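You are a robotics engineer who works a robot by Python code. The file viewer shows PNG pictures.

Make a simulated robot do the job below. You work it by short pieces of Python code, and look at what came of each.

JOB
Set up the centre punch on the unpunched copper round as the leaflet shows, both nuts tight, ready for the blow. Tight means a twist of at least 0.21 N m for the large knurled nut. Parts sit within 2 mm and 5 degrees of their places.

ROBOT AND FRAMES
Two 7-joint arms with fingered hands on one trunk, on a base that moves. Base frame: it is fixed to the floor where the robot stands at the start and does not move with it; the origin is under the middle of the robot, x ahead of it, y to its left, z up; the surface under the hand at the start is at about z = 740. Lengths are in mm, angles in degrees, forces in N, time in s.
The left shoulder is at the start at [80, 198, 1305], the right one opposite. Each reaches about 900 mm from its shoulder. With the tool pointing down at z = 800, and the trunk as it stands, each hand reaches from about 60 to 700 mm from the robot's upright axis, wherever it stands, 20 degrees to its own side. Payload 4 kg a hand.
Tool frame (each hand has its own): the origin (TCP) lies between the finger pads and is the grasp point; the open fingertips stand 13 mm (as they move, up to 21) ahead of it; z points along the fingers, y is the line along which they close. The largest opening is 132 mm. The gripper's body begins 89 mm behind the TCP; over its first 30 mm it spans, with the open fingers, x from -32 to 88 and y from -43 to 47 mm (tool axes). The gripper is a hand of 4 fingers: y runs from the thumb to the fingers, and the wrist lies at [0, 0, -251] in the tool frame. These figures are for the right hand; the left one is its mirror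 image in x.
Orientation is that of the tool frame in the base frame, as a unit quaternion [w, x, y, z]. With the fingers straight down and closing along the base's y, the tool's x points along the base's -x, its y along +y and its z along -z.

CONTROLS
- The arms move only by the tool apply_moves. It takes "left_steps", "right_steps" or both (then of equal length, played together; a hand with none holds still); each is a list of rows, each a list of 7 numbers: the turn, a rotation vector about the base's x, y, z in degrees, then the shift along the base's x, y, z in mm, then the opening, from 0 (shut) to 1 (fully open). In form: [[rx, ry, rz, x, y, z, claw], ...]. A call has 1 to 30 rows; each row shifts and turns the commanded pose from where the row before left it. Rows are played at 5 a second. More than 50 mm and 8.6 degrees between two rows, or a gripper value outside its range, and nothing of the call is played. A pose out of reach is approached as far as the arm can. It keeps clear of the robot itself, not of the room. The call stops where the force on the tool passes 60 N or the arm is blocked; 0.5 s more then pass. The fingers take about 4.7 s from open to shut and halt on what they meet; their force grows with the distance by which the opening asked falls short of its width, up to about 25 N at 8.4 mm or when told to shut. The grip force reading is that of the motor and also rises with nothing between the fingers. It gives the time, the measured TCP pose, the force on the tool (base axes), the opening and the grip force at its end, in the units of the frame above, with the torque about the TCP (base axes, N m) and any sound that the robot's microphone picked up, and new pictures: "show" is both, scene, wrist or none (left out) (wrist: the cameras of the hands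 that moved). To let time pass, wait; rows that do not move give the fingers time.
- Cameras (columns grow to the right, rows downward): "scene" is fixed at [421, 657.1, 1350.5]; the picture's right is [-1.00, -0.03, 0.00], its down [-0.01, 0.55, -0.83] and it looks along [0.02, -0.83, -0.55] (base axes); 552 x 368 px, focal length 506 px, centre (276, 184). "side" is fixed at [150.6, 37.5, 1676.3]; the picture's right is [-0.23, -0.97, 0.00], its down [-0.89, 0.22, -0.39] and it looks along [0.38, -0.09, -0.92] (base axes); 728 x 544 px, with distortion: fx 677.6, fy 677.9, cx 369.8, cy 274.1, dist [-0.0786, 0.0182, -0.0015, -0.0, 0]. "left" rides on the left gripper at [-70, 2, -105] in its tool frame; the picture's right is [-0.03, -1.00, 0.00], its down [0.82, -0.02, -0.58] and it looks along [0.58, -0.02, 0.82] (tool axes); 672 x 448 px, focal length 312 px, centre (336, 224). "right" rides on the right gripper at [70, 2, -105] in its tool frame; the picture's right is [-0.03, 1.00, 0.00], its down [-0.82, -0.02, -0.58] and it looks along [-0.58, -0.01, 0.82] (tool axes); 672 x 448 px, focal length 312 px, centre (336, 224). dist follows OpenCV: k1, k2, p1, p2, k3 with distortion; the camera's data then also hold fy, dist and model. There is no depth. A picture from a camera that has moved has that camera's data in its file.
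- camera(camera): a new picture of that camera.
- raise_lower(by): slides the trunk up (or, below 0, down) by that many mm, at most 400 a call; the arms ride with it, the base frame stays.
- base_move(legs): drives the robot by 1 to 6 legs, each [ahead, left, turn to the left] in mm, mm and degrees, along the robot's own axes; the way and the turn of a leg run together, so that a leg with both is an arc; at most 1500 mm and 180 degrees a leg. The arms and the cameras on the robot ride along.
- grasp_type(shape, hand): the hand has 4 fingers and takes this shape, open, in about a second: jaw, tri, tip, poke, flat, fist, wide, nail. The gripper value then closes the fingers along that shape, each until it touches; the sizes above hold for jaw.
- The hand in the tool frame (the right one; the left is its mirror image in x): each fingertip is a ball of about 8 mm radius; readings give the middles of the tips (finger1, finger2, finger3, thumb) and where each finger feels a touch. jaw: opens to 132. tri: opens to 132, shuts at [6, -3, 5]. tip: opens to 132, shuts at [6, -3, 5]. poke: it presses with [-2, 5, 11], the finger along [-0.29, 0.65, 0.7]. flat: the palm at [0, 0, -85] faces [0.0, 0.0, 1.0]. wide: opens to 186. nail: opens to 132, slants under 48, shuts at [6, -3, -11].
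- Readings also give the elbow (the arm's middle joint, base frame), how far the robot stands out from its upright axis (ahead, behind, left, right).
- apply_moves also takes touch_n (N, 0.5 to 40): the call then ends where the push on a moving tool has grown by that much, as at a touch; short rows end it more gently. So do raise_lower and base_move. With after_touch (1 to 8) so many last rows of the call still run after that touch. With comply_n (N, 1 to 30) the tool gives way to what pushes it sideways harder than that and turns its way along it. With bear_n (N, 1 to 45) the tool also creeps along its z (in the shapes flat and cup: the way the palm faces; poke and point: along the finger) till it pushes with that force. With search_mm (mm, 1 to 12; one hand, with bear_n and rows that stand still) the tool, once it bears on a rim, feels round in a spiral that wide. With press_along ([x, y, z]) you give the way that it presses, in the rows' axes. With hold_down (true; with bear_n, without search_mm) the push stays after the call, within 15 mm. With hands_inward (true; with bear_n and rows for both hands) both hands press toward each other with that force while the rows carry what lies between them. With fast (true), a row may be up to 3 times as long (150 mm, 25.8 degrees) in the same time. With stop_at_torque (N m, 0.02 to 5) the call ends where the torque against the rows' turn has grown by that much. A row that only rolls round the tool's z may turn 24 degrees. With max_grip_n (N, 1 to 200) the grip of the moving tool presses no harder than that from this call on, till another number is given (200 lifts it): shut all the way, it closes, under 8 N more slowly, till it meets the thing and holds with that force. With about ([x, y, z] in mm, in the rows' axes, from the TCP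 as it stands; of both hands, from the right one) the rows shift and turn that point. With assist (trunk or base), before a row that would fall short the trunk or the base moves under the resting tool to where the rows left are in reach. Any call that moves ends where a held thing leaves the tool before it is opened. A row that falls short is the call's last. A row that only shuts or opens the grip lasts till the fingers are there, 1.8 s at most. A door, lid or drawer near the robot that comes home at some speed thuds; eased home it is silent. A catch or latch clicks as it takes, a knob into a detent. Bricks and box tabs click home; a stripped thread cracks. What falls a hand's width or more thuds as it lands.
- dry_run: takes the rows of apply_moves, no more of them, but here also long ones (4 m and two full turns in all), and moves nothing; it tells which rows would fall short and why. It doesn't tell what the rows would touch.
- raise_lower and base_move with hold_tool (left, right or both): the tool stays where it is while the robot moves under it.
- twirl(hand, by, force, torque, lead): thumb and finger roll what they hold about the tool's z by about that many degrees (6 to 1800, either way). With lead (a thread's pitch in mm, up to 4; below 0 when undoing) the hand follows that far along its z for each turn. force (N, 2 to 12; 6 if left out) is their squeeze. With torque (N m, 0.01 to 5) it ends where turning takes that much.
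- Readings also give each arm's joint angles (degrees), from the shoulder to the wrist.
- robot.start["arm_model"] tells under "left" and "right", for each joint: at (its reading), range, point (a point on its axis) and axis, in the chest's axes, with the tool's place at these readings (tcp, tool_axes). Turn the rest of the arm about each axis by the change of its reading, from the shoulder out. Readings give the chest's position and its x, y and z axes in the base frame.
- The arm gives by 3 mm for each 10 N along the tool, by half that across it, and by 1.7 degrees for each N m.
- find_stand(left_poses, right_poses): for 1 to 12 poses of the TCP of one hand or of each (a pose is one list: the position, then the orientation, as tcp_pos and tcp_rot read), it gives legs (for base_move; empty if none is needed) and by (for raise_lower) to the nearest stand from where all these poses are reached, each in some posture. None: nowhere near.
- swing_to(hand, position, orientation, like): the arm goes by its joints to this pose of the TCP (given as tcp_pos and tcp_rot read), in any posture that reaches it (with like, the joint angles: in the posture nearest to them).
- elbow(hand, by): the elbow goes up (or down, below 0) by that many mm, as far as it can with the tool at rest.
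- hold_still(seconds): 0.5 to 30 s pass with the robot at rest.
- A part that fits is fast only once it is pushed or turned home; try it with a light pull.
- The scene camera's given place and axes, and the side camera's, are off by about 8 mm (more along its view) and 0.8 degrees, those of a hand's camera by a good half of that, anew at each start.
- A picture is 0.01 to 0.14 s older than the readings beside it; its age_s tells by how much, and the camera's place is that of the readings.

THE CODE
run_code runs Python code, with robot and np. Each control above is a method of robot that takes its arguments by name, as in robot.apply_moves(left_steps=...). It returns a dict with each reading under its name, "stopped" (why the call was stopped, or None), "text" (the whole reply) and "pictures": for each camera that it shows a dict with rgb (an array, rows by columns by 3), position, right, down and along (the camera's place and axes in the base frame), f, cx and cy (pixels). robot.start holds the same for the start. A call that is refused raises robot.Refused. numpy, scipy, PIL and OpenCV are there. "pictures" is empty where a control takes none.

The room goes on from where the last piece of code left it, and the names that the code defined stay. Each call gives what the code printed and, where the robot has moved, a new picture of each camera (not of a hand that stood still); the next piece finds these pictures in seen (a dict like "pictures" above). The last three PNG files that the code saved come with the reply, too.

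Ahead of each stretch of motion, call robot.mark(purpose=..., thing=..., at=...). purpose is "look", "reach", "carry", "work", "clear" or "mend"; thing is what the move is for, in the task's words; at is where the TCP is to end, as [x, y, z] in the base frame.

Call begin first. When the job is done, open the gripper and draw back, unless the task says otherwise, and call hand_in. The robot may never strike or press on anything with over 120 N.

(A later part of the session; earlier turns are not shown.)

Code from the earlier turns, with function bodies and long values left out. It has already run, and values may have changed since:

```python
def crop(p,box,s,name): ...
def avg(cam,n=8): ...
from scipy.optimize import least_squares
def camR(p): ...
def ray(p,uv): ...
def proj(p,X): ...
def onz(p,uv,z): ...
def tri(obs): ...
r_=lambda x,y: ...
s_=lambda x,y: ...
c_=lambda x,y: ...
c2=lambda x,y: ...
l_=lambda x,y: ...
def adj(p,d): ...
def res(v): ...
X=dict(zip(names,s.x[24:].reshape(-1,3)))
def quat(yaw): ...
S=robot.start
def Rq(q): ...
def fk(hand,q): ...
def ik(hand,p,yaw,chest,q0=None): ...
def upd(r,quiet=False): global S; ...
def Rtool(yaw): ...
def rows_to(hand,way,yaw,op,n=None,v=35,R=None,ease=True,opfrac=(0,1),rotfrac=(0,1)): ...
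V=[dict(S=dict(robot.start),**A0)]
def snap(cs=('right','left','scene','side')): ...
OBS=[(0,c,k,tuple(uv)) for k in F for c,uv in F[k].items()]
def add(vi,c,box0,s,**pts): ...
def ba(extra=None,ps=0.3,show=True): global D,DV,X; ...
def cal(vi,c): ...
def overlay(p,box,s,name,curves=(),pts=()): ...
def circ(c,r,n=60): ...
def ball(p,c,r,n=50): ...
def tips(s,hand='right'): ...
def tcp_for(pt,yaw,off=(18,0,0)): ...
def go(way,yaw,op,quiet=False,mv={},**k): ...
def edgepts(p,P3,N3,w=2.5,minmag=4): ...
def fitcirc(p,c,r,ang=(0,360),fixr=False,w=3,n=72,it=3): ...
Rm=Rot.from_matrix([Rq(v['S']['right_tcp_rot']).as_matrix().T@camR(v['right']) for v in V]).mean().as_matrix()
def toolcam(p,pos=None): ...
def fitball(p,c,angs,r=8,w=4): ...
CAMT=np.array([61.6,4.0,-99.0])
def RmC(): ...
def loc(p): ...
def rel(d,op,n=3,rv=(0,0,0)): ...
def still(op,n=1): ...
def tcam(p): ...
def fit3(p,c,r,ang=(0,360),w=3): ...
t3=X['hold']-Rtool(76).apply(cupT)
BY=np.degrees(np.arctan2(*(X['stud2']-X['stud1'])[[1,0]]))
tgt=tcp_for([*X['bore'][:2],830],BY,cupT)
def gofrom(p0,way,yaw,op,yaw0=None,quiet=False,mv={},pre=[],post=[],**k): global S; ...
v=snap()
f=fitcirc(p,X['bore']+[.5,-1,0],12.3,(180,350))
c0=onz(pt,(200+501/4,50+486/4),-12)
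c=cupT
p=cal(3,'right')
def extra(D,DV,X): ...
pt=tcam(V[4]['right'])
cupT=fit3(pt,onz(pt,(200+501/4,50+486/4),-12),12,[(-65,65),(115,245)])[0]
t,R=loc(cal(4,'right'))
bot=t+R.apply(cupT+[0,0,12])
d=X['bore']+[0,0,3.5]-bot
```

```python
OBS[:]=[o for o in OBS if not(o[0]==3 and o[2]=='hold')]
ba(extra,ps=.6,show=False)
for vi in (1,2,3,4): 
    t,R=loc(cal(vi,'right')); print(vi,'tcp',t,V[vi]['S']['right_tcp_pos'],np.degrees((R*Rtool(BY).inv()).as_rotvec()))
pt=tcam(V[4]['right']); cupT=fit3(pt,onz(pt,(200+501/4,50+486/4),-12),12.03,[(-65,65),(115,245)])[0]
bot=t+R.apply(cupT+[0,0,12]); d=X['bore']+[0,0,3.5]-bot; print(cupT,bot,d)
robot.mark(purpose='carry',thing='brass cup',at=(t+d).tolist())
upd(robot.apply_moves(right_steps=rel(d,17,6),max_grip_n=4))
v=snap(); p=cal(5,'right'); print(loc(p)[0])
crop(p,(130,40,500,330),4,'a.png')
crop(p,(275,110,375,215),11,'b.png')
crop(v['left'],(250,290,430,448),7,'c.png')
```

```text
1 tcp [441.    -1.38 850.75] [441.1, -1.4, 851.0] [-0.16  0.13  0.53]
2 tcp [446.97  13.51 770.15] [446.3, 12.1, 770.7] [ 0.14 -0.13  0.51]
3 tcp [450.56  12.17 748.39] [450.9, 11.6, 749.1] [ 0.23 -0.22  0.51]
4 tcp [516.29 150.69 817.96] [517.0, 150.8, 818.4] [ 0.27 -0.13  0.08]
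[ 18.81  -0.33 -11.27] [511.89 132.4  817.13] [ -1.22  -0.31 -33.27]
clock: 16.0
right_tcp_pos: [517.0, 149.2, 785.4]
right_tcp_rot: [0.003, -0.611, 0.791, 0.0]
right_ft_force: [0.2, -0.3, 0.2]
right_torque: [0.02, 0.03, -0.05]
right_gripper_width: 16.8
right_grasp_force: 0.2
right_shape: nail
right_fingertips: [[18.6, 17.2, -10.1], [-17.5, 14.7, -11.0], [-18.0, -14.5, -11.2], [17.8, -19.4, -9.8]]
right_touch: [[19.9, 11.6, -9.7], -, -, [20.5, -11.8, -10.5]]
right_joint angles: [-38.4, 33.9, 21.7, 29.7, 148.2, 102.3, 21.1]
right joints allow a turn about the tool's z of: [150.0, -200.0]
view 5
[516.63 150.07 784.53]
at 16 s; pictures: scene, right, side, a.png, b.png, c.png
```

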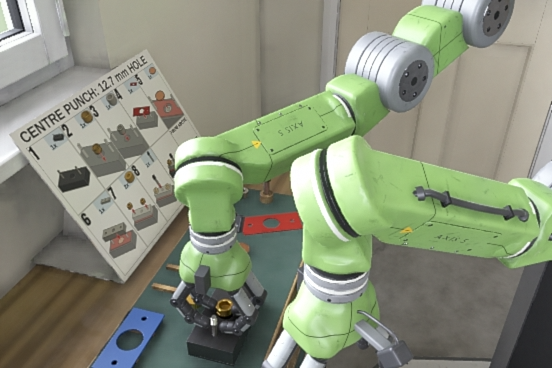

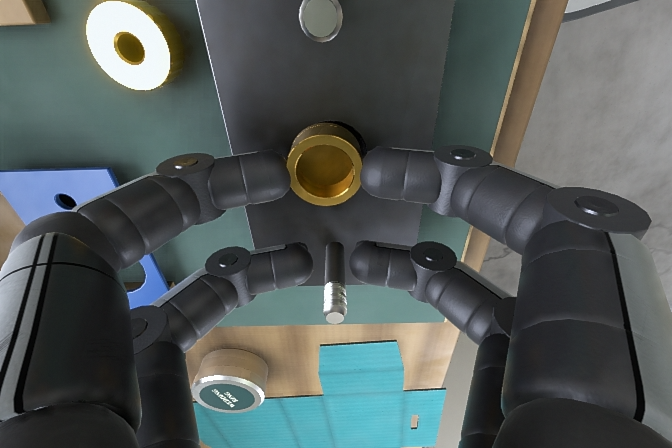

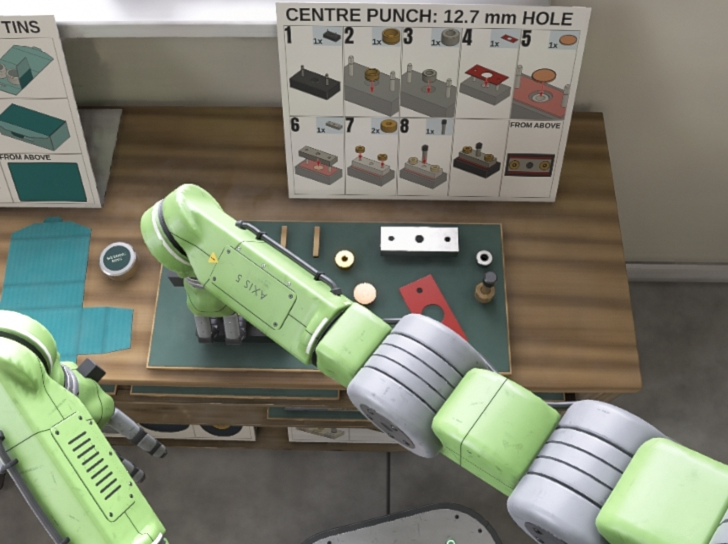

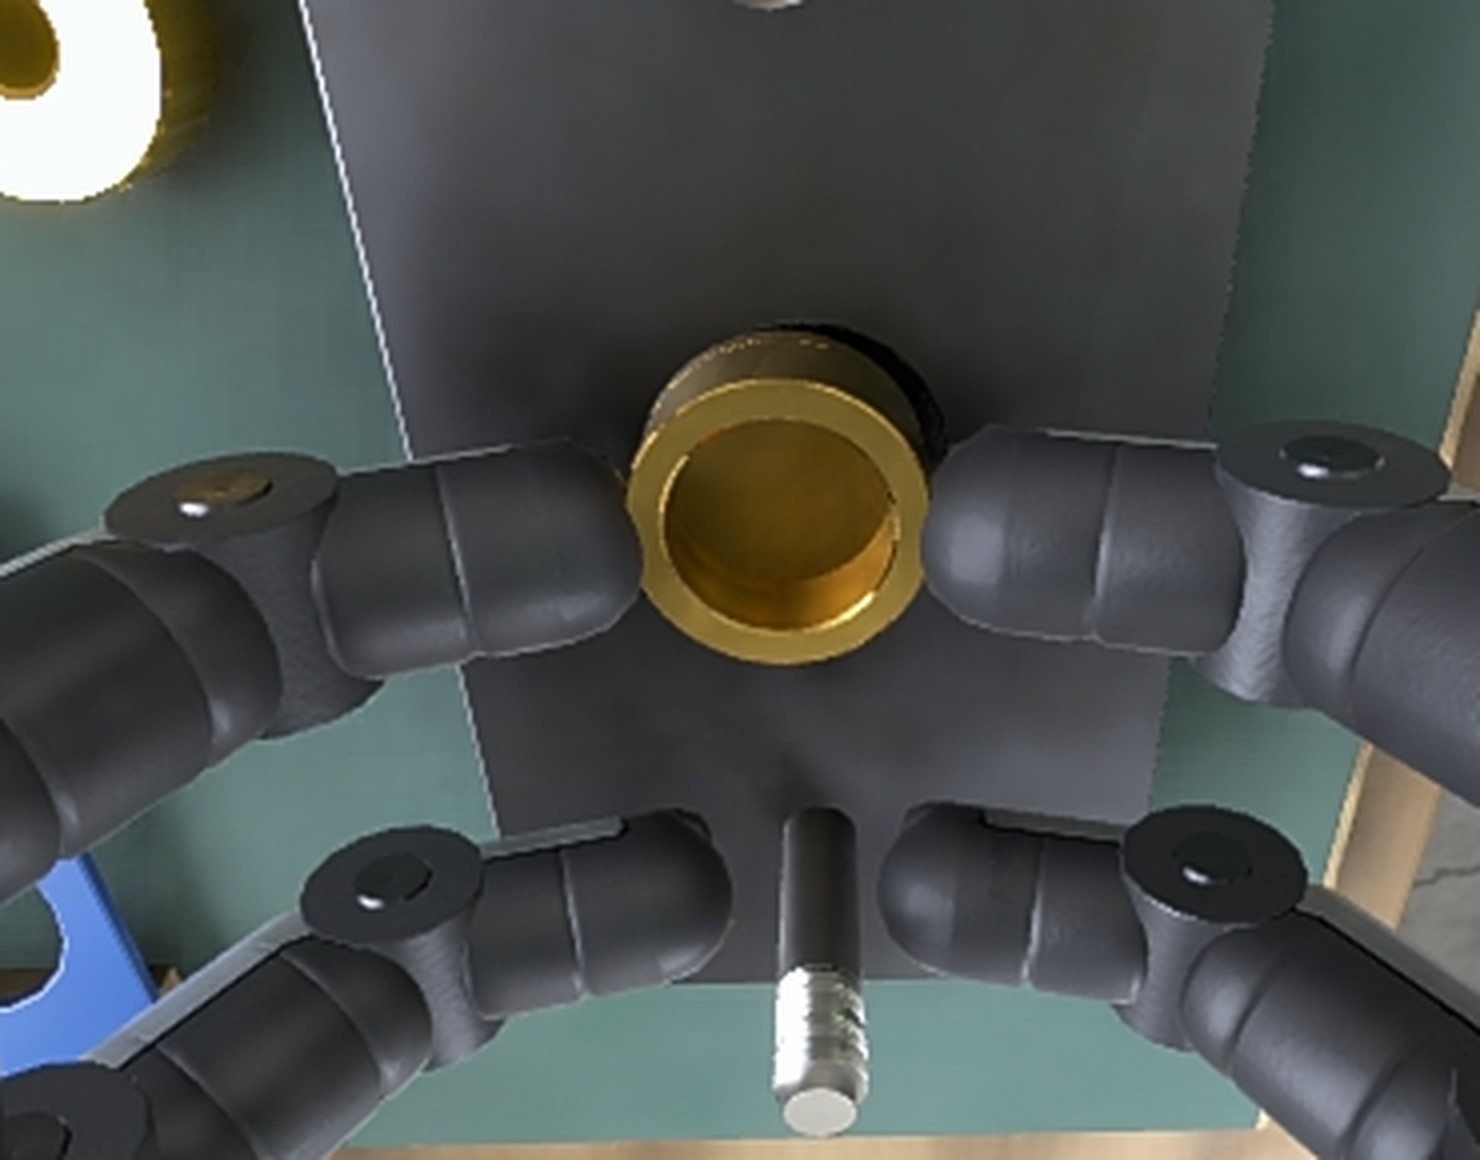

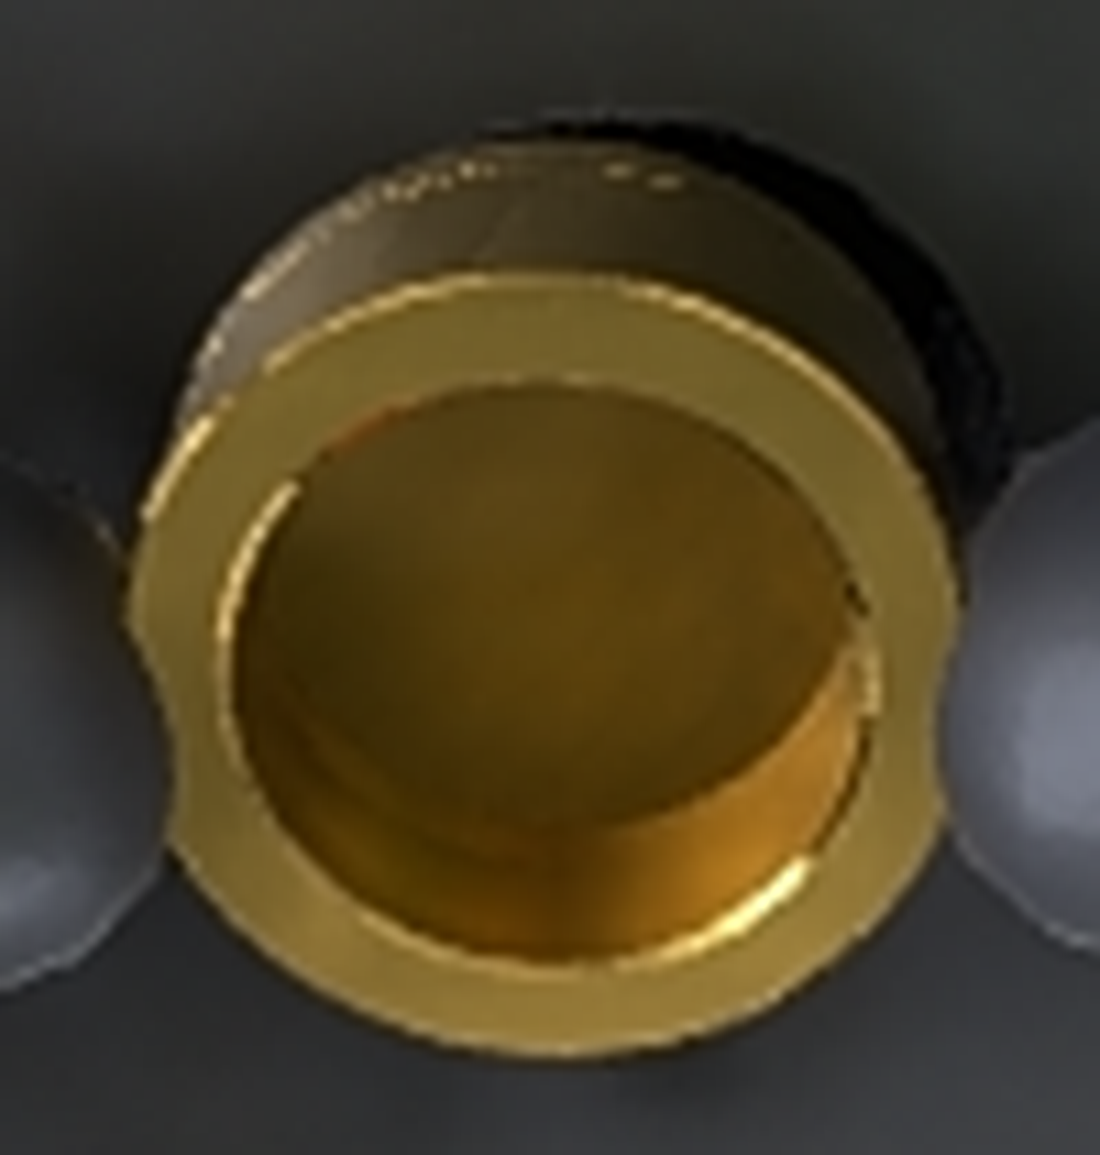

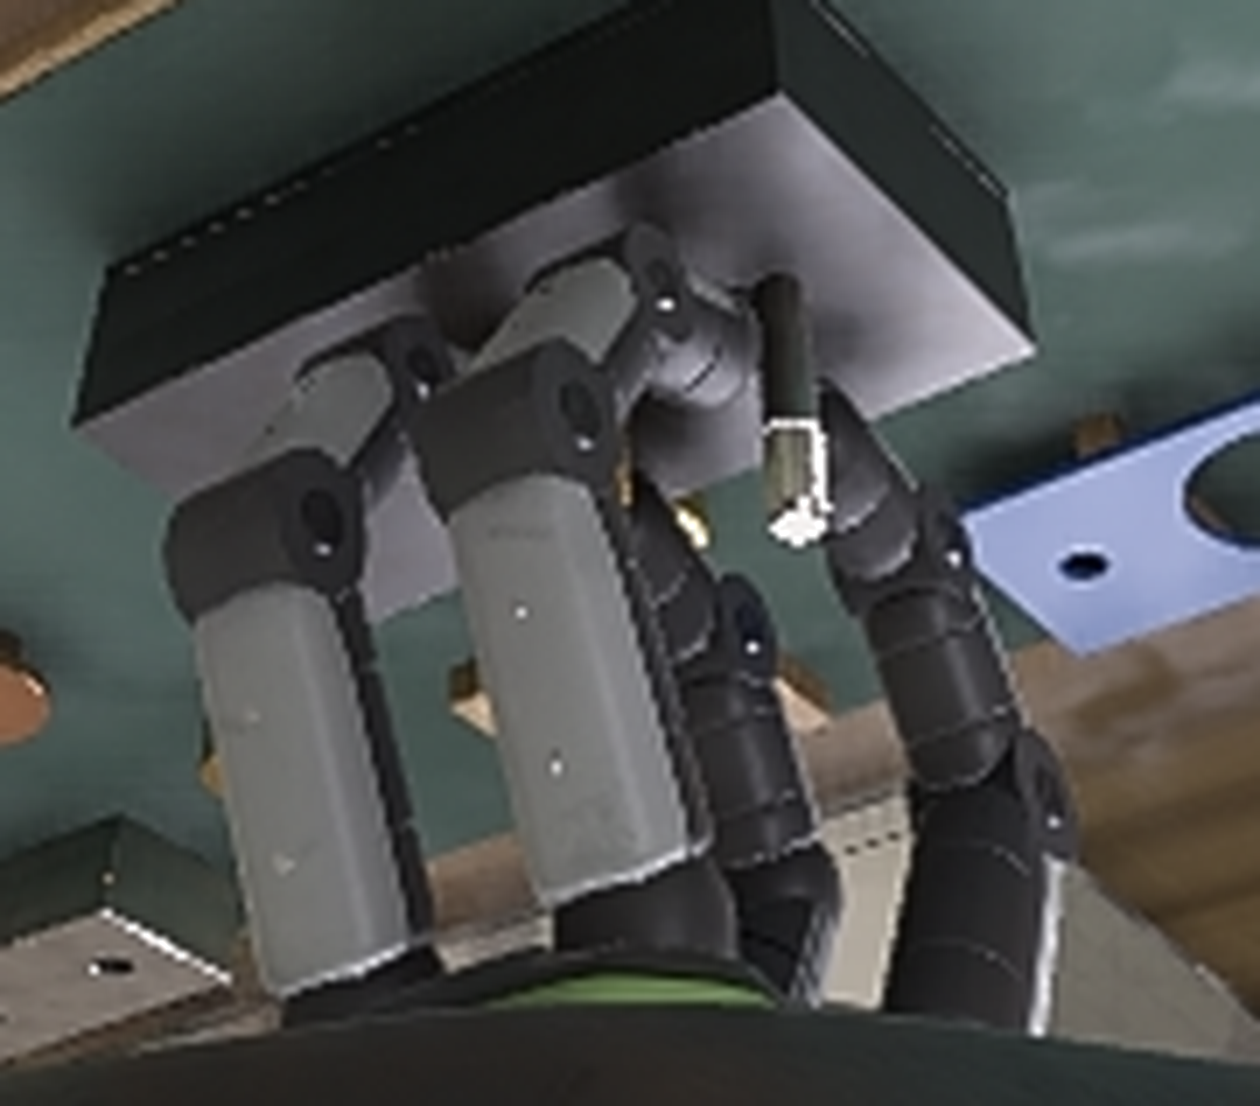

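```python
def pnp(p,obs,ps=1.0,rs=.2,verbose=True):
    Xs=np.array([o[0] for o in obs]); U=np.array([o[1] for o in obs])
    s=least_squares(lambda d:np.r_[(proj(adj(p,d),Xs)-U).ravel()/.3,d/np.array([ps]*3+[rs]*3)],np.zeros(6),loss='soft_l1')
    if verbose: print('pnp',s.x,(s.fun[:-6]*.3).round(1))
    return adj(p,s.x)
p=cal(5,'right')
ff={}
for k,r,uv,ang in(('nut2',4.3,(129.5,48),(0,360)),('stud1',3.45,(320,17),(20,150)),('stud2',3.45,(335,317.5),(0,360)),('blueh',4.4,(65,201),(0,360))):
    f=fitcirc(p,onz(p,uv,X[k][2]),r,ang,w=2); ff[k]=f; print(k,f,X[k])
print(fitcirc(p,ff['nut2'][0],13.5))
f=fitcirc(p,ff['stud1'][0],3.45,(-50,200),w=1.5);ff['stud1']=f; print(f)
ff['bore']=fitcirc(p,X['bore'],12.27,(170,262),fixr=True,w=2); print(ff['bore'],X['bore'])
overlay(p,(270,0,380,215),6,'a.png',[circ(f[0],f[1]) for f in ff.values()])
overlay(p,(300,230,370,330),10,'b.png',[circ(f[0],f[1]) for f in ff.values()]+[circ([*X['stud2'][:2],X['bore'][2]],4.2)])
pt=tcam(V[5]['right']); print(fit3(pt,cupT+[.4,0,0],12.03,[(-65,65),(115,245)]),fit3(pt,cupT+[.4,0,0],8.97))
```

```text
nut2 (array([568.67,  83.59, 760.9 ]), np.float64(5.0), np.float64(0.05), 72) [568.78  82.74 760.9 ]
stud1 (array([500.26,  92.6 , 817.09]), np.float64(3.51), np.float64(0.03), 22) [500.12  91.49 817.09]
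stud2 (array([521.11, 172.8 , 817.  ]), np.float64(2.99), np.float64(0.03), 68) [521.21 172.42 817.  ]
blueh (array([638.43, 128.29, 759.29]), np.float64(4.53), np.float64(0.06), 65) [638.82 127.58 759.29]
(array([568.66,  83.58, 760.9 ]), np.float64(13.48), np.float64(0.03), 72)
(array([500.06,  92.3 , 817.09]), np.float64(3.86), np.float64(0.02), 50)
(array([510.48, 132.77, 780.36]), 12.27, np.float64(0.03), 18) [510.67 132.09 780.36]
(array([ 19.21,  -0.45, -10.9 ]), np.float64(0.04), 52) (array([ 19.38,  -0.38, -10.98]), np.float64(0.06), 72)
at 16 s; pictures: a.png, b.png
```

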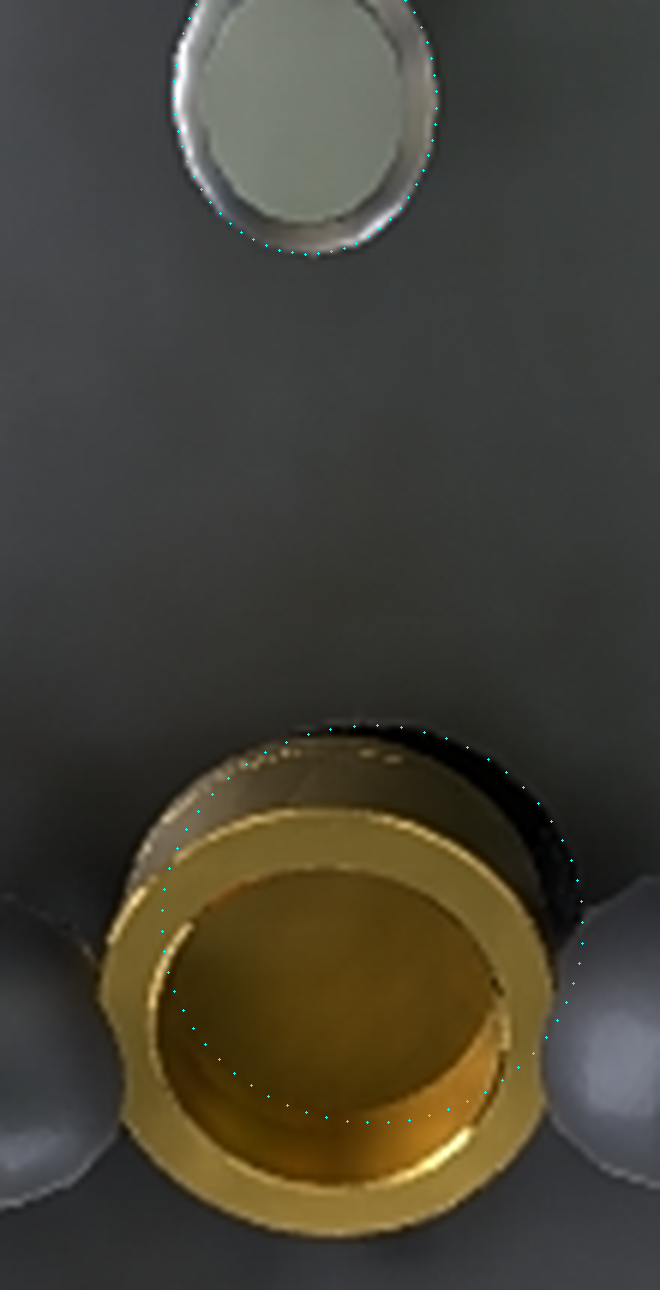

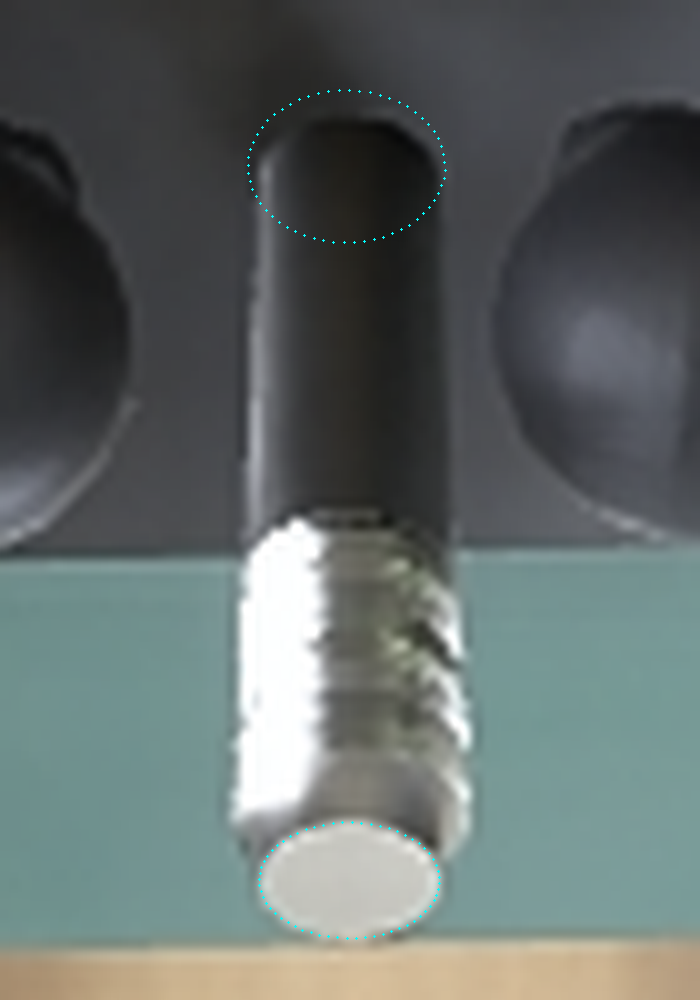

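```python
p=cal(5,'right')
ff['stud1']=fitcirc(p,ff['stud1'][0],2.95,(-50,200),w=1.5); print(ff['stud1'])
for k in ff: OBS.append((5,'right',k,tuple(proj(p,ff[k][0])[0])))
ba(extra,ps=.6,show=False)
def cupoff(vi,pp=None):
    global cupT
    pt=tcam(V[vi]['right']); a=fit3(pt,cupT,12.03,[(-65,65),(115,245)])[0]; b=fit3(pt,cupT,8.97)[0]; cupT=(2*a+b)/3
    t,R=loc(cal(vi,'right') if pp is None else pp); bot=t+R.apply(cupT+[0,0,12]); print('tcp',t,'tilt',np.degrees((R*Rtool(BY).inv()).as_rotvec()),'cupT',cupT,'bore-bottom',X['bore']-bot)
    print('bottom arc',fitcirc(pt,cupT+[0,0,12],12,(-60,60),fixr=True,w=1.5))
    return t,X['bore']-bot
t,d=cupoff(5); print({k:X[k] for k in('bore','stud1','stud2','hold','nut2','blueh')})
def locblock(vi,feats=('nut2','stud1','stud2','blueh'),w=3):
    p=cal(vi,'right'); spec=dict(nut2=(13.48,(0,360)),stud1=(3.86,(-50,200)),stud2=(3.0,(0,360)),blueh=(4.5,(0,360)),blueh2=(4.4,(0,360)))
    for it in range(2):
        obs=[]
        for k in feats:
            f=fitcirc(p,X[k],*spec[k],w=(w*(2 if k=='stud1' else 1) if it==0 else 1.5),fixr=True)
            if k=='stud1' and it: f=fitcirc(p,f[0],2.97,spec[k][1],w=1.5)
            obs.append((X[k],proj(p,f[0])[0]))
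            if it: print(k,f[1:],end='; ')
        p=pnp(cal(vi,'right'),obs,verbose=it)
    return p
dd=np.array([d[0],d[1],-1.5])
if np.linalg.norm(dd[:2])<3.5:
    upd(robot.apply_moves(right_steps=rel(dd,17,2)))
    v=snap(('right',)); p=locblock(6); t,d=cupoff(6,p)
    overlay(p,(275,110,375,215),11,'a.png',[circ(X['bore'],12.27)])
```

```text
(array([500.15,  92.35, 817.09]), np.float64(2.96), np.float64(0.02), 42)
tcp [516.7  149.44 784.77] tilt [ 0.26 -0.23  0.11] cupT [ 19.23  -0.44 -10.93] bore-bottom [-1.61  1.62 -3.39]
bottom arc (array([18.97, -0.41,  1.07]), 12, np.float64(0.04), 21)
{'bore': array([510.7 , 132.33, 780.21]), 'stud1': array([500.23,  91.73, 816.97]), 'stud2': array([521.29, 172.7 , 816.88]), 'hold': array([443.87,  -5.24, 760.27]), 'nut2': array([568.98,  82.99, 760.79]), 'blueh': array([639.04, 127.87, 759.18])}
clock: 16.9
right_tcp_pos: [513.6, 151.2, 784.6]
right_tcp_rot: [0.003, -0.611, 0.791, 0.0]
right_ft_force: [-0.3, -0.1, -0.4]
right_torque: [0.0, 0.01, 0.01]
right_gripper_width: 17.1
right_grasp_force: 1.5
right_shape: nail
right_fingertips: [[18.6, 17.2, -10.1], [-17.5, 14.7, -11.0], [-18.0, -14.5, -11.2], [17.2, -18.0, -10.5]]
right_touch: [[20.5, 11.4, -9.4], -, -, [19.5, -12.1, -10.0]]
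right_joint angles: [-38.7, 33.5, 21.8, 30.0, 148.2, 102.3, 21.5]
right joints allow a turn about the tool's z of: [150.0, -200.0]
view 6
nut2 (13.48, np.float64(0.04), 65); stud1 (np.float64(2.98), np.float64(0.02), 40); stud2 (3.0, np.float64(0.02), 70); blueh (4.5, np.float64(0.06), 71); pnp [-0.09  0.21  0.96 -0.01 -0.05 -0.01] [-0.  0.  0.  0. -0. -0. -0. -0.]
tcp [514.05 150.94 783.4 ] tilt [ 0.25 -0.24  0.08] cupT [ 19.33  -0.3  -11.24] bore-bottom [ 1.21  0.18 -2.32]
bottom arc (array([19.07, -0.36,  0.76]), 12, np.float64(0.04), 21)
at 17 s; pictures: scene, side, a.png
```

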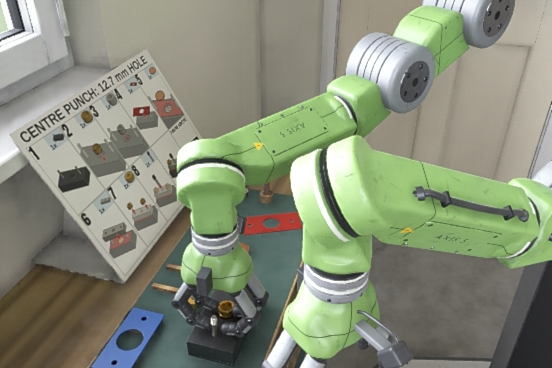

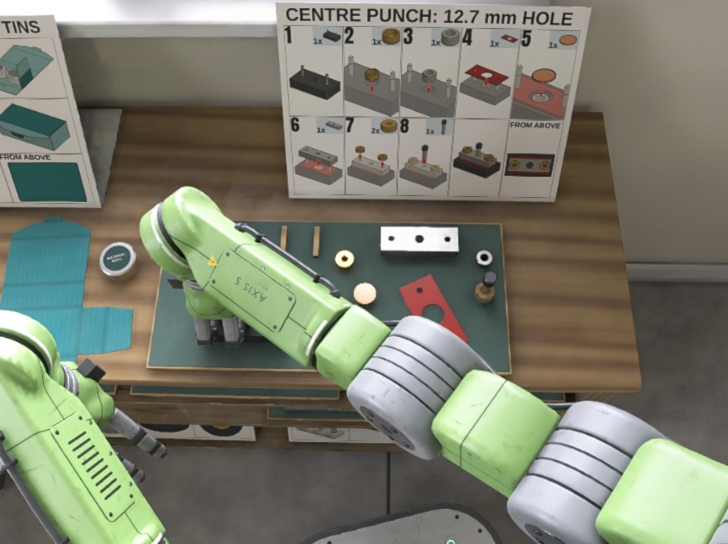

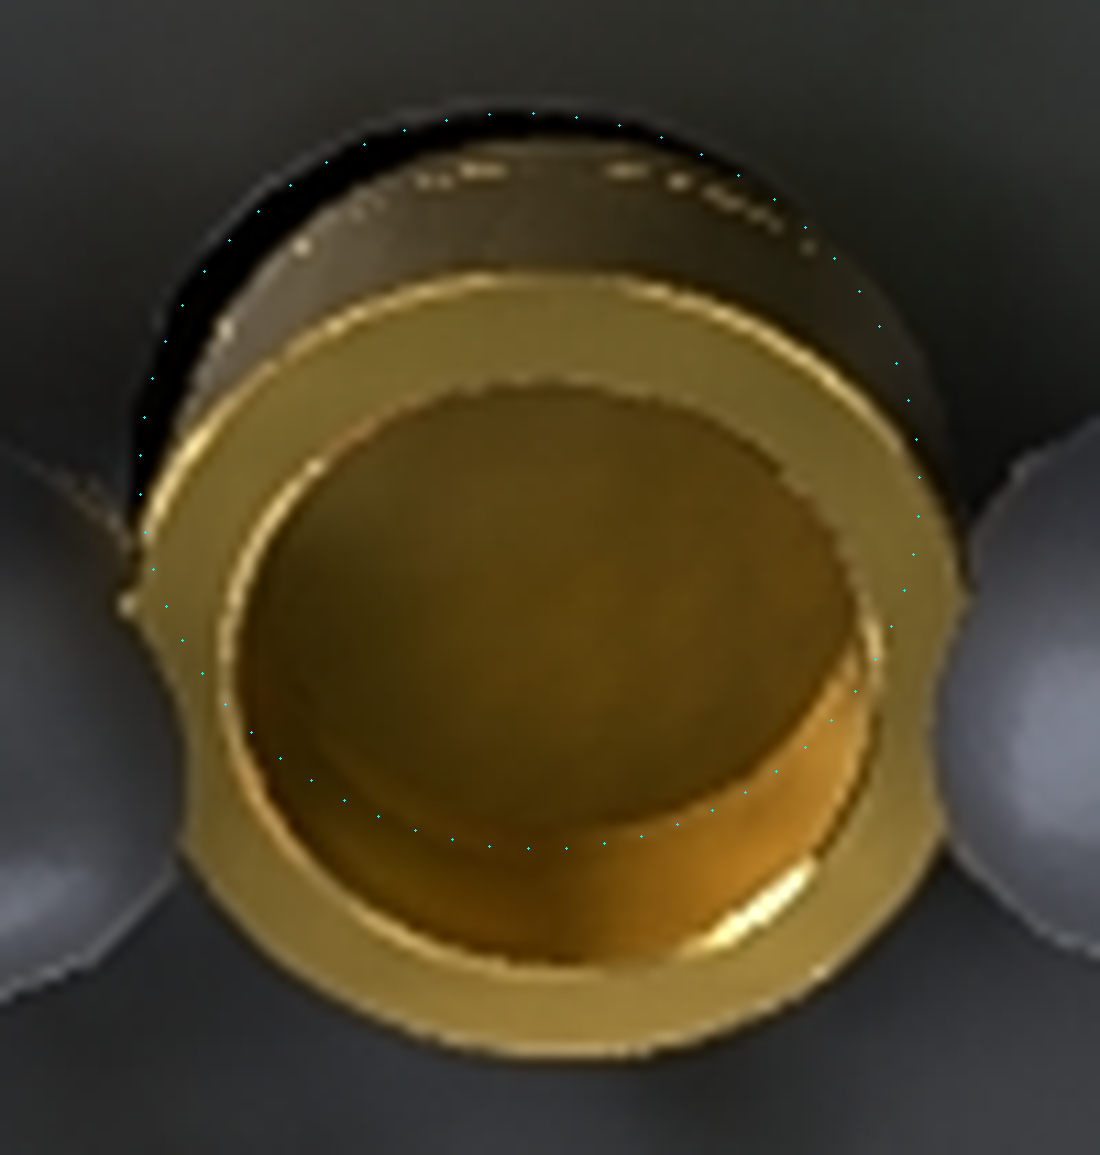

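```python
upd(robot.apply_moves(right_steps=rel([1.15,0.1,-1.3],17,2)))
v=snap(('right',)); p=locblock(7); t,d=cupoff(7,p)
overlay(p,(275,110,375,215),9,'a.png',[circ(X['bore'],12.27)])
```

```text
clock: 17.7
right_tcp_pos: [514.4, 152.1, 783.5]
right_tcp_rot: [0.002, -0.612, 0.791, 0.001]
right_ft_force: [-0.2, -0.2, 0.2]
right_torque: [0.0, -0.01, 0.0]
right_gripper_width: 18.0
right_grasp_force: 2.7
right_shape: nail
right_fingertips: [[18.6, 17.2, -10.1], [-17.5, 14.7, -11.0], [-18.0, -14.5, -11.2], [18.0, -19.1, -9.5]]
right_touch: [[19.9, 11.8, -9.9], -, -, [19.9, -11.8, -9.5]]
right_joint angles: [-38.7, 34.2, 21.1, 29.6, 148.5, 101.8, 21.7]
right joints allow a turn about the tool's z of: [150.0, -200.0]
view 7
nut2 (13.48, np.float64(0.05), 60); stud1 (np.float64(3.13), np.float64(0.03), 33); stud2 (3.0, np.float64(0.03), 71); blueh (4.5, np.float64(0.07), 72); pnp [ 0.01  0.12  1.29  0.06 -0.03 -0.  ] [ 0.  -0.1 -0.   0.   0.  -0.  -0.   0. ]
tcp [514.88 151.98 782.46] tilt [ 0.15 -0.21  0.04] cupT [ 19.35  -0.35 -11.32] bore-bottom [ 0.35 -0.83 -1.5 ]
bottom arc (array([19.07, -0.44,  0.68]), 12, np.float64(0.04), 22)
at 18 s; pictures: scene, side, a.png
```

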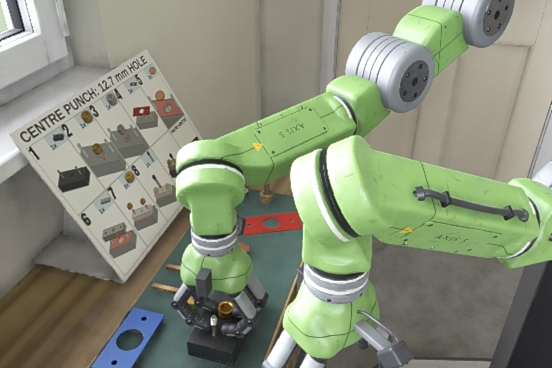

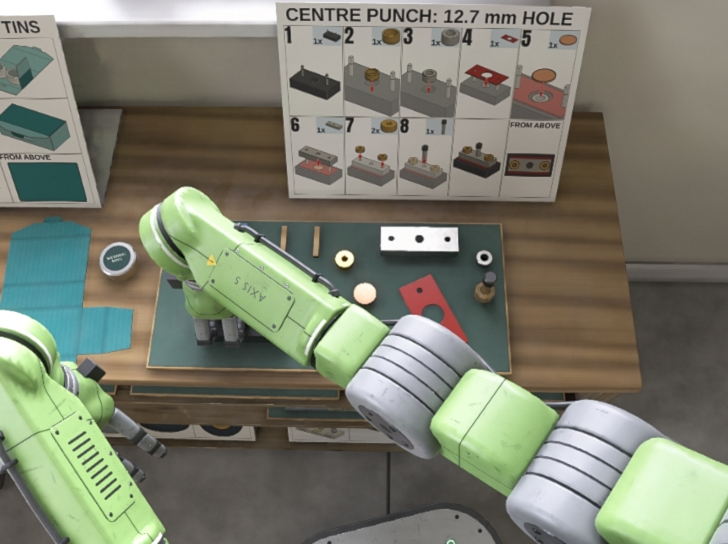

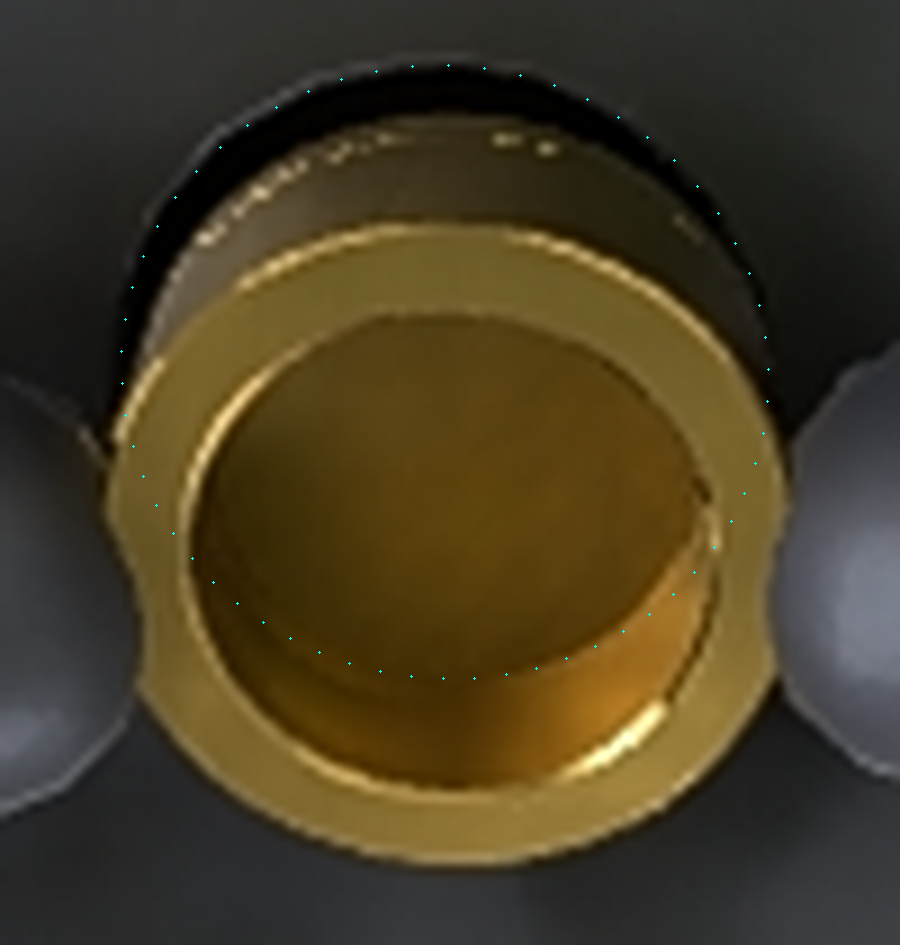

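```python
upd(robot.apply_moves(right_steps=rel([0.3,-0.95,-0.9],17,2)))
v=snap(('right',)); p=locblock(8); t,d=cupoff(8,p)
overlay(p,(275,110,375,215),9,'a.png',[circ(X['bore'],12.27)])
```

```text
clock: 18.5
right_tcp_pos: [514.8, 150.2, 781.4]
right_tcp_rot: [0.001, -0.612, 0.791, 0.001]
right_ft_force: [-0.4, 0.8, -0.6]
right_torque: [-0.02, -0.01, 0.0]
right_gripper_width: 17.2
right_grasp_force: 1.1
right_shape: nail
right_fingertips: [[18.6, 17.2, -10.1], [-17.5, 14.7, -11.0], [-18.0, -14.5, -11.2], [18.5, -18.1, -10.1]]
right_touch: [[19.8, 11.4, -10.0], -, -, [19.2, -11.5, -9.6]]
right_joint angles: [-38.7, 34.9, 20.4, 29.1, 148.7, 101.4, 21.9]
right joints allow a turn about the tool's z of: [150.0, -200.0]
view 8
nut2 (13.48, np.float64(0.05), 63); stud1 (np.float64(3.05), np.float64(0.03), 37); stud2 (3.0, np.float64(0.05), 72); blueh (4.5, np.float64(0.09), 65); pnp [-0.04  0.76 -0.38  0.03 -0.07 -0.07] [-0.1 -0.   0.   0.  -0.  -0.   0.1  0. ]
tcp [515.36 151.26 780.79] tilt [ 0.11 -0.08  0.04] cupT [ 19.35  -0.29 -11.28] bore-bottom [-0.06 -0.13  0.18]
bottom arc (array([19.09, -0.3 ,  0.72]), 12, np.float64(0.04), 18)
at 19 s; pictures: scene, side, a.png
```

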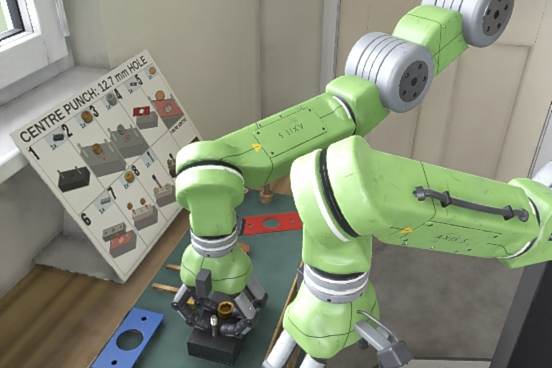

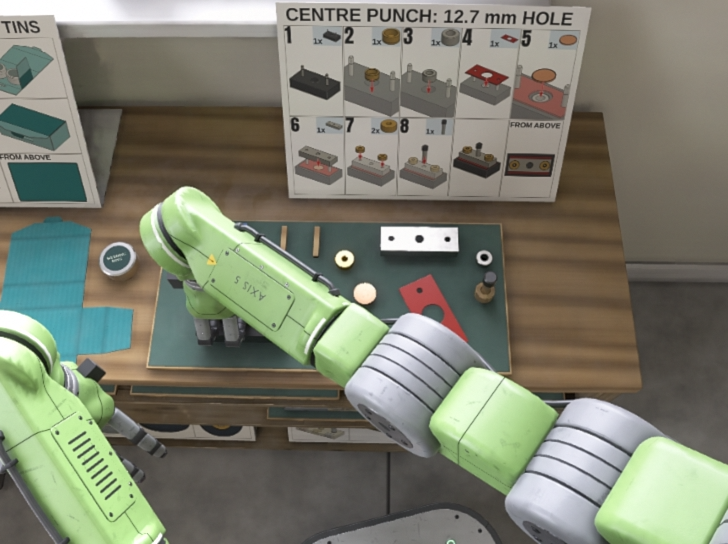

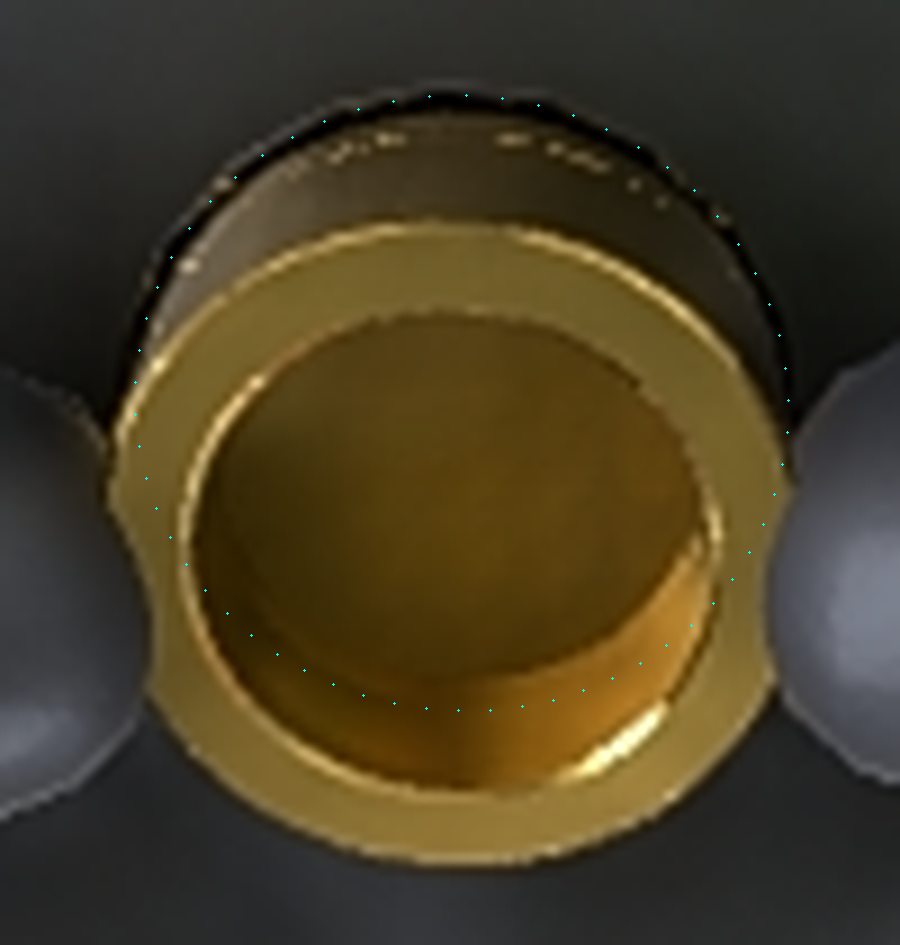

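```python
upd(robot.apply_moves(right_steps=rel([-0.05,-0.2,-2.4],17,2)+still(17,2)))
v=snap(('right',)); p=locblock(9); t,d=cupoff(9,p)
overlay(p,(255,110,395,295),7,'a.png',[circ(X['bore'],12.27)])
```

```text
clock: 19.8
right_tcp_pos: [514.5, 150.5, 780.0]
right_tcp_rot: [0.001, -0.612, 0.791, 0.001]
right_ft_force: [-0.2, -0.2, 0.4]
right_mean force: [0.07, 0.36, -0.59]
right_torque: [0.02, 0.0, -0.03]
right_gripper_width: 17.6
right_grasp_force: 1.3
right_shape: nail
right_fingertips: [[18.6, 17.2, -10.1], [-17.5, 14.7, -11.0], [-18.0, -14.5, -11.2], [18.5, -18.1, -10.1]]
right_touch: [[19.4, 11.9, -9.6], -, -, [20.1, -12.7, -10.1]]
right_joint angles: [-38.7, 35.0, 20.1, 29.0, 148.8, 101.0, 22.0]
right joints allow a turn about the tool's z of: [150.0, -200.0]
view 9
nut2 (13.48, np.float64(0.11), 47); stud1 (np.float64(3.06), np.float64(0.02), 40); stud2 (3.0, np.float64(0.13), 33); blueh (4.5, np.float64(0.07), 35); pnp [ 0.49 -0.45  0.38 -0.51 -0.25  0.56] [ 1.1 -0.5 -0.   0.  -0.1 -0.  -0.2  1.8]
tcp [515.8  151.52 780.96] tilt [ 0.75 -0.12 -0.48] cupT [ 19.39  -0.24 -11.28] bore-bottom [-0.28 -0.42  0.22]
bottom arc (array([19.29, -0.26,  0.72]), 12, np.float64(0.08), 22)
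at 20 s; pictures: scene, side, a.png
```

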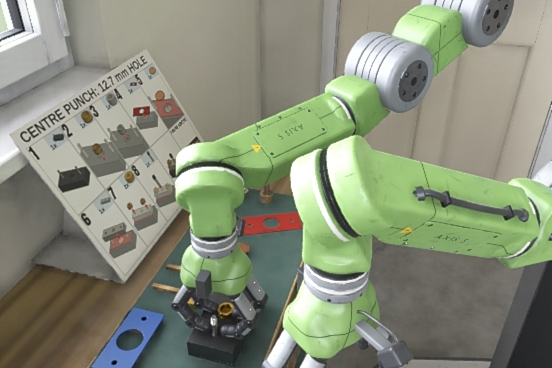

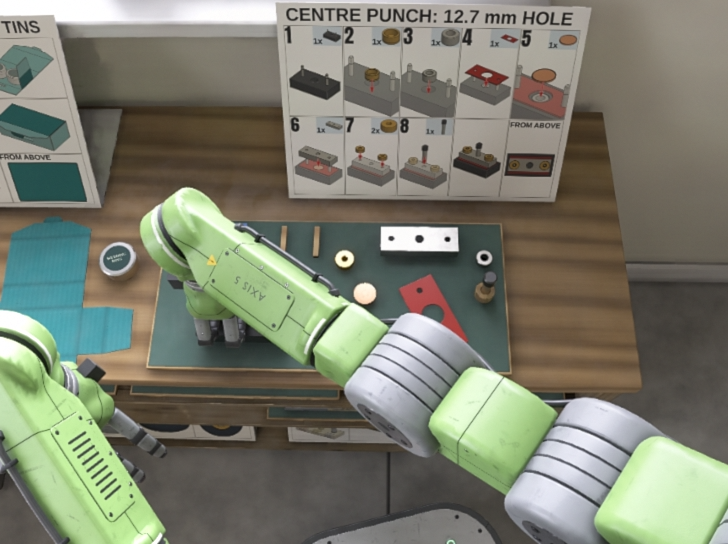

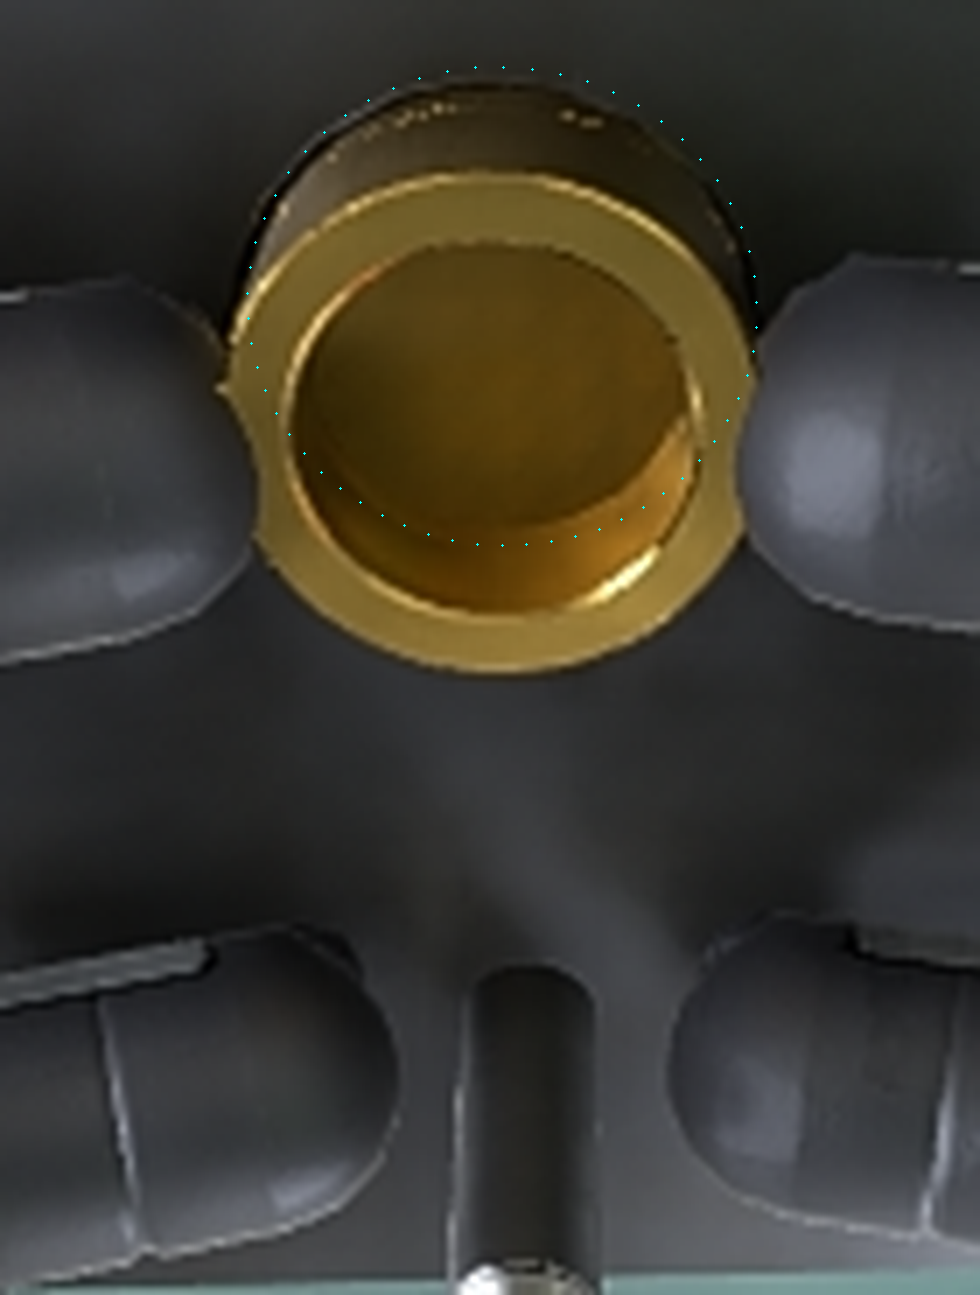

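```python
def camat(vi,t,R=None):
    p=dict(cal(vi,'right')); 
    if R is None: R=loc(p)[1]
    p['position']=np.array(t)+R.apply(CAMT); p['right'],p['down'],p['along']=(R.as_matrix()@RmC()).T; return p
SPEC=dict(nut2=(13.48,(0,360)),nut1=(13.48,(0,360)),cu=(16.3,(0,360)),stud1=(3.86,(-50,200)),stud2=(3.0,(0,360)),blueh=(4.5,(0,360)),blueh2=(4.4,(0,360)))
def locblock(vi,feats=('nut2','stud1','stud2','blueh'),w=3,t0=None):
    pc=cal(vi,'right'); tc=loc(pc)[0]; best=None
    starts=[(tc+np.array(V[vi]['S']['right_tcp_pos'])+[0,.3,-.7])/2]+([] if t0 is None else [t0])
    starts+=[starts[0]+d for d in np.r_[np.eye(3),-np.eye(3)]*1.2]
    for st in starts:
        try:
            p=camat(vi,st)
            for it in range(2):
                obs=[];q=0;info=[]
                for k in feats:
                    f=fitcirc(p,X[k],*SPEC[k],w=(w*(2 if k=='stud1' else 1) if it==0 else 2),fixr=True,it=2)
                    if k=='stud1' and it: f=fitcirc(p,f[0],2.97,SPEC[k][1],w=1.5)
                    obs.append((X[k],proj(p,f[0])[0])); q+=f[2]+(1-f[3]/(72*np.diff(SPEC[k][1])[0]/360))*.5; info.append((k,float(f[2]),f[3]))
                p=pnp(pc,obs,verbose=False)
            e=np.abs(proj(p,[o[0] for o in obs])-[o[1] for o in obs]).max(); q+=e
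            if best is None or q<best[0]: best=(q,p,info,e)
            if q<.2*len(feats): break
        except Exception as ex: pass
    print('loc',best[2],round(best[3],2)); return best[1]
p=locblock(9,t0=np.array([515.3,151.1,778.6])); t,d=cupoff(9,p)
```

```text
loc [('nut2', 0.03, 62), ('stud1', 0.02, 40), ('stud2', 0.04, 72), ('blueh', 0.08, 62)] 0.05
tcp [515.28 151.28 779.15] tilt [ 0.14 -0.08  0.09] cupT [ 19.39  -0.24 -11.28] bore-bottom [ 0.05 -0.11  1.84]
bottom arc (array([19.29, -0.26,  0.72]), 12, np.float64(0.08), 22)
at 20 s; pictures: none, as the robot has not moved
```

```python
robot.mark(purpose='clear',thing='brass cup',at=[515.3,151.3,779])
upd(robot.apply_moves(right_steps=[[0,0,0,0,0,-.5,17/132]]+still(34,1)))
v=snap(('right','scene'))
crop(v['right'],(255,90,395,230),7,'a.png')
```

```text
clock: 21.7
right_tcp_pos: [516.6, 150.4, 779.6]
right_tcp_rot: [0.001, -0.612, 0.791, 0.001]
right_ft_force: [-1.0, 0.1, 2.8]
right_torque: [0.01, -0.01, 0.03]
right_gripper_width: 35.0
right_grasp_force: 0.1
right_shape: nail
right_fingertips: [[17.1, 26.1, -10.8], [-18.3, 25.0, -10.7], [-17.9, -25.2, -10.2], [18.4, -25.8, -11.5]]
right_touch: [-, [-17.7, 20.5, -2.4], [-16.3, -20.2, -1.6], -]
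right_joint angles: [-38.5, 35.2, 19.8, 28.9, 148.9, 100.7, 22.0]
right joints allow a turn about the tool's z of: [150.0, -200.0]
view 10
at 22 s; pictures: scene, right, side, a.png
```

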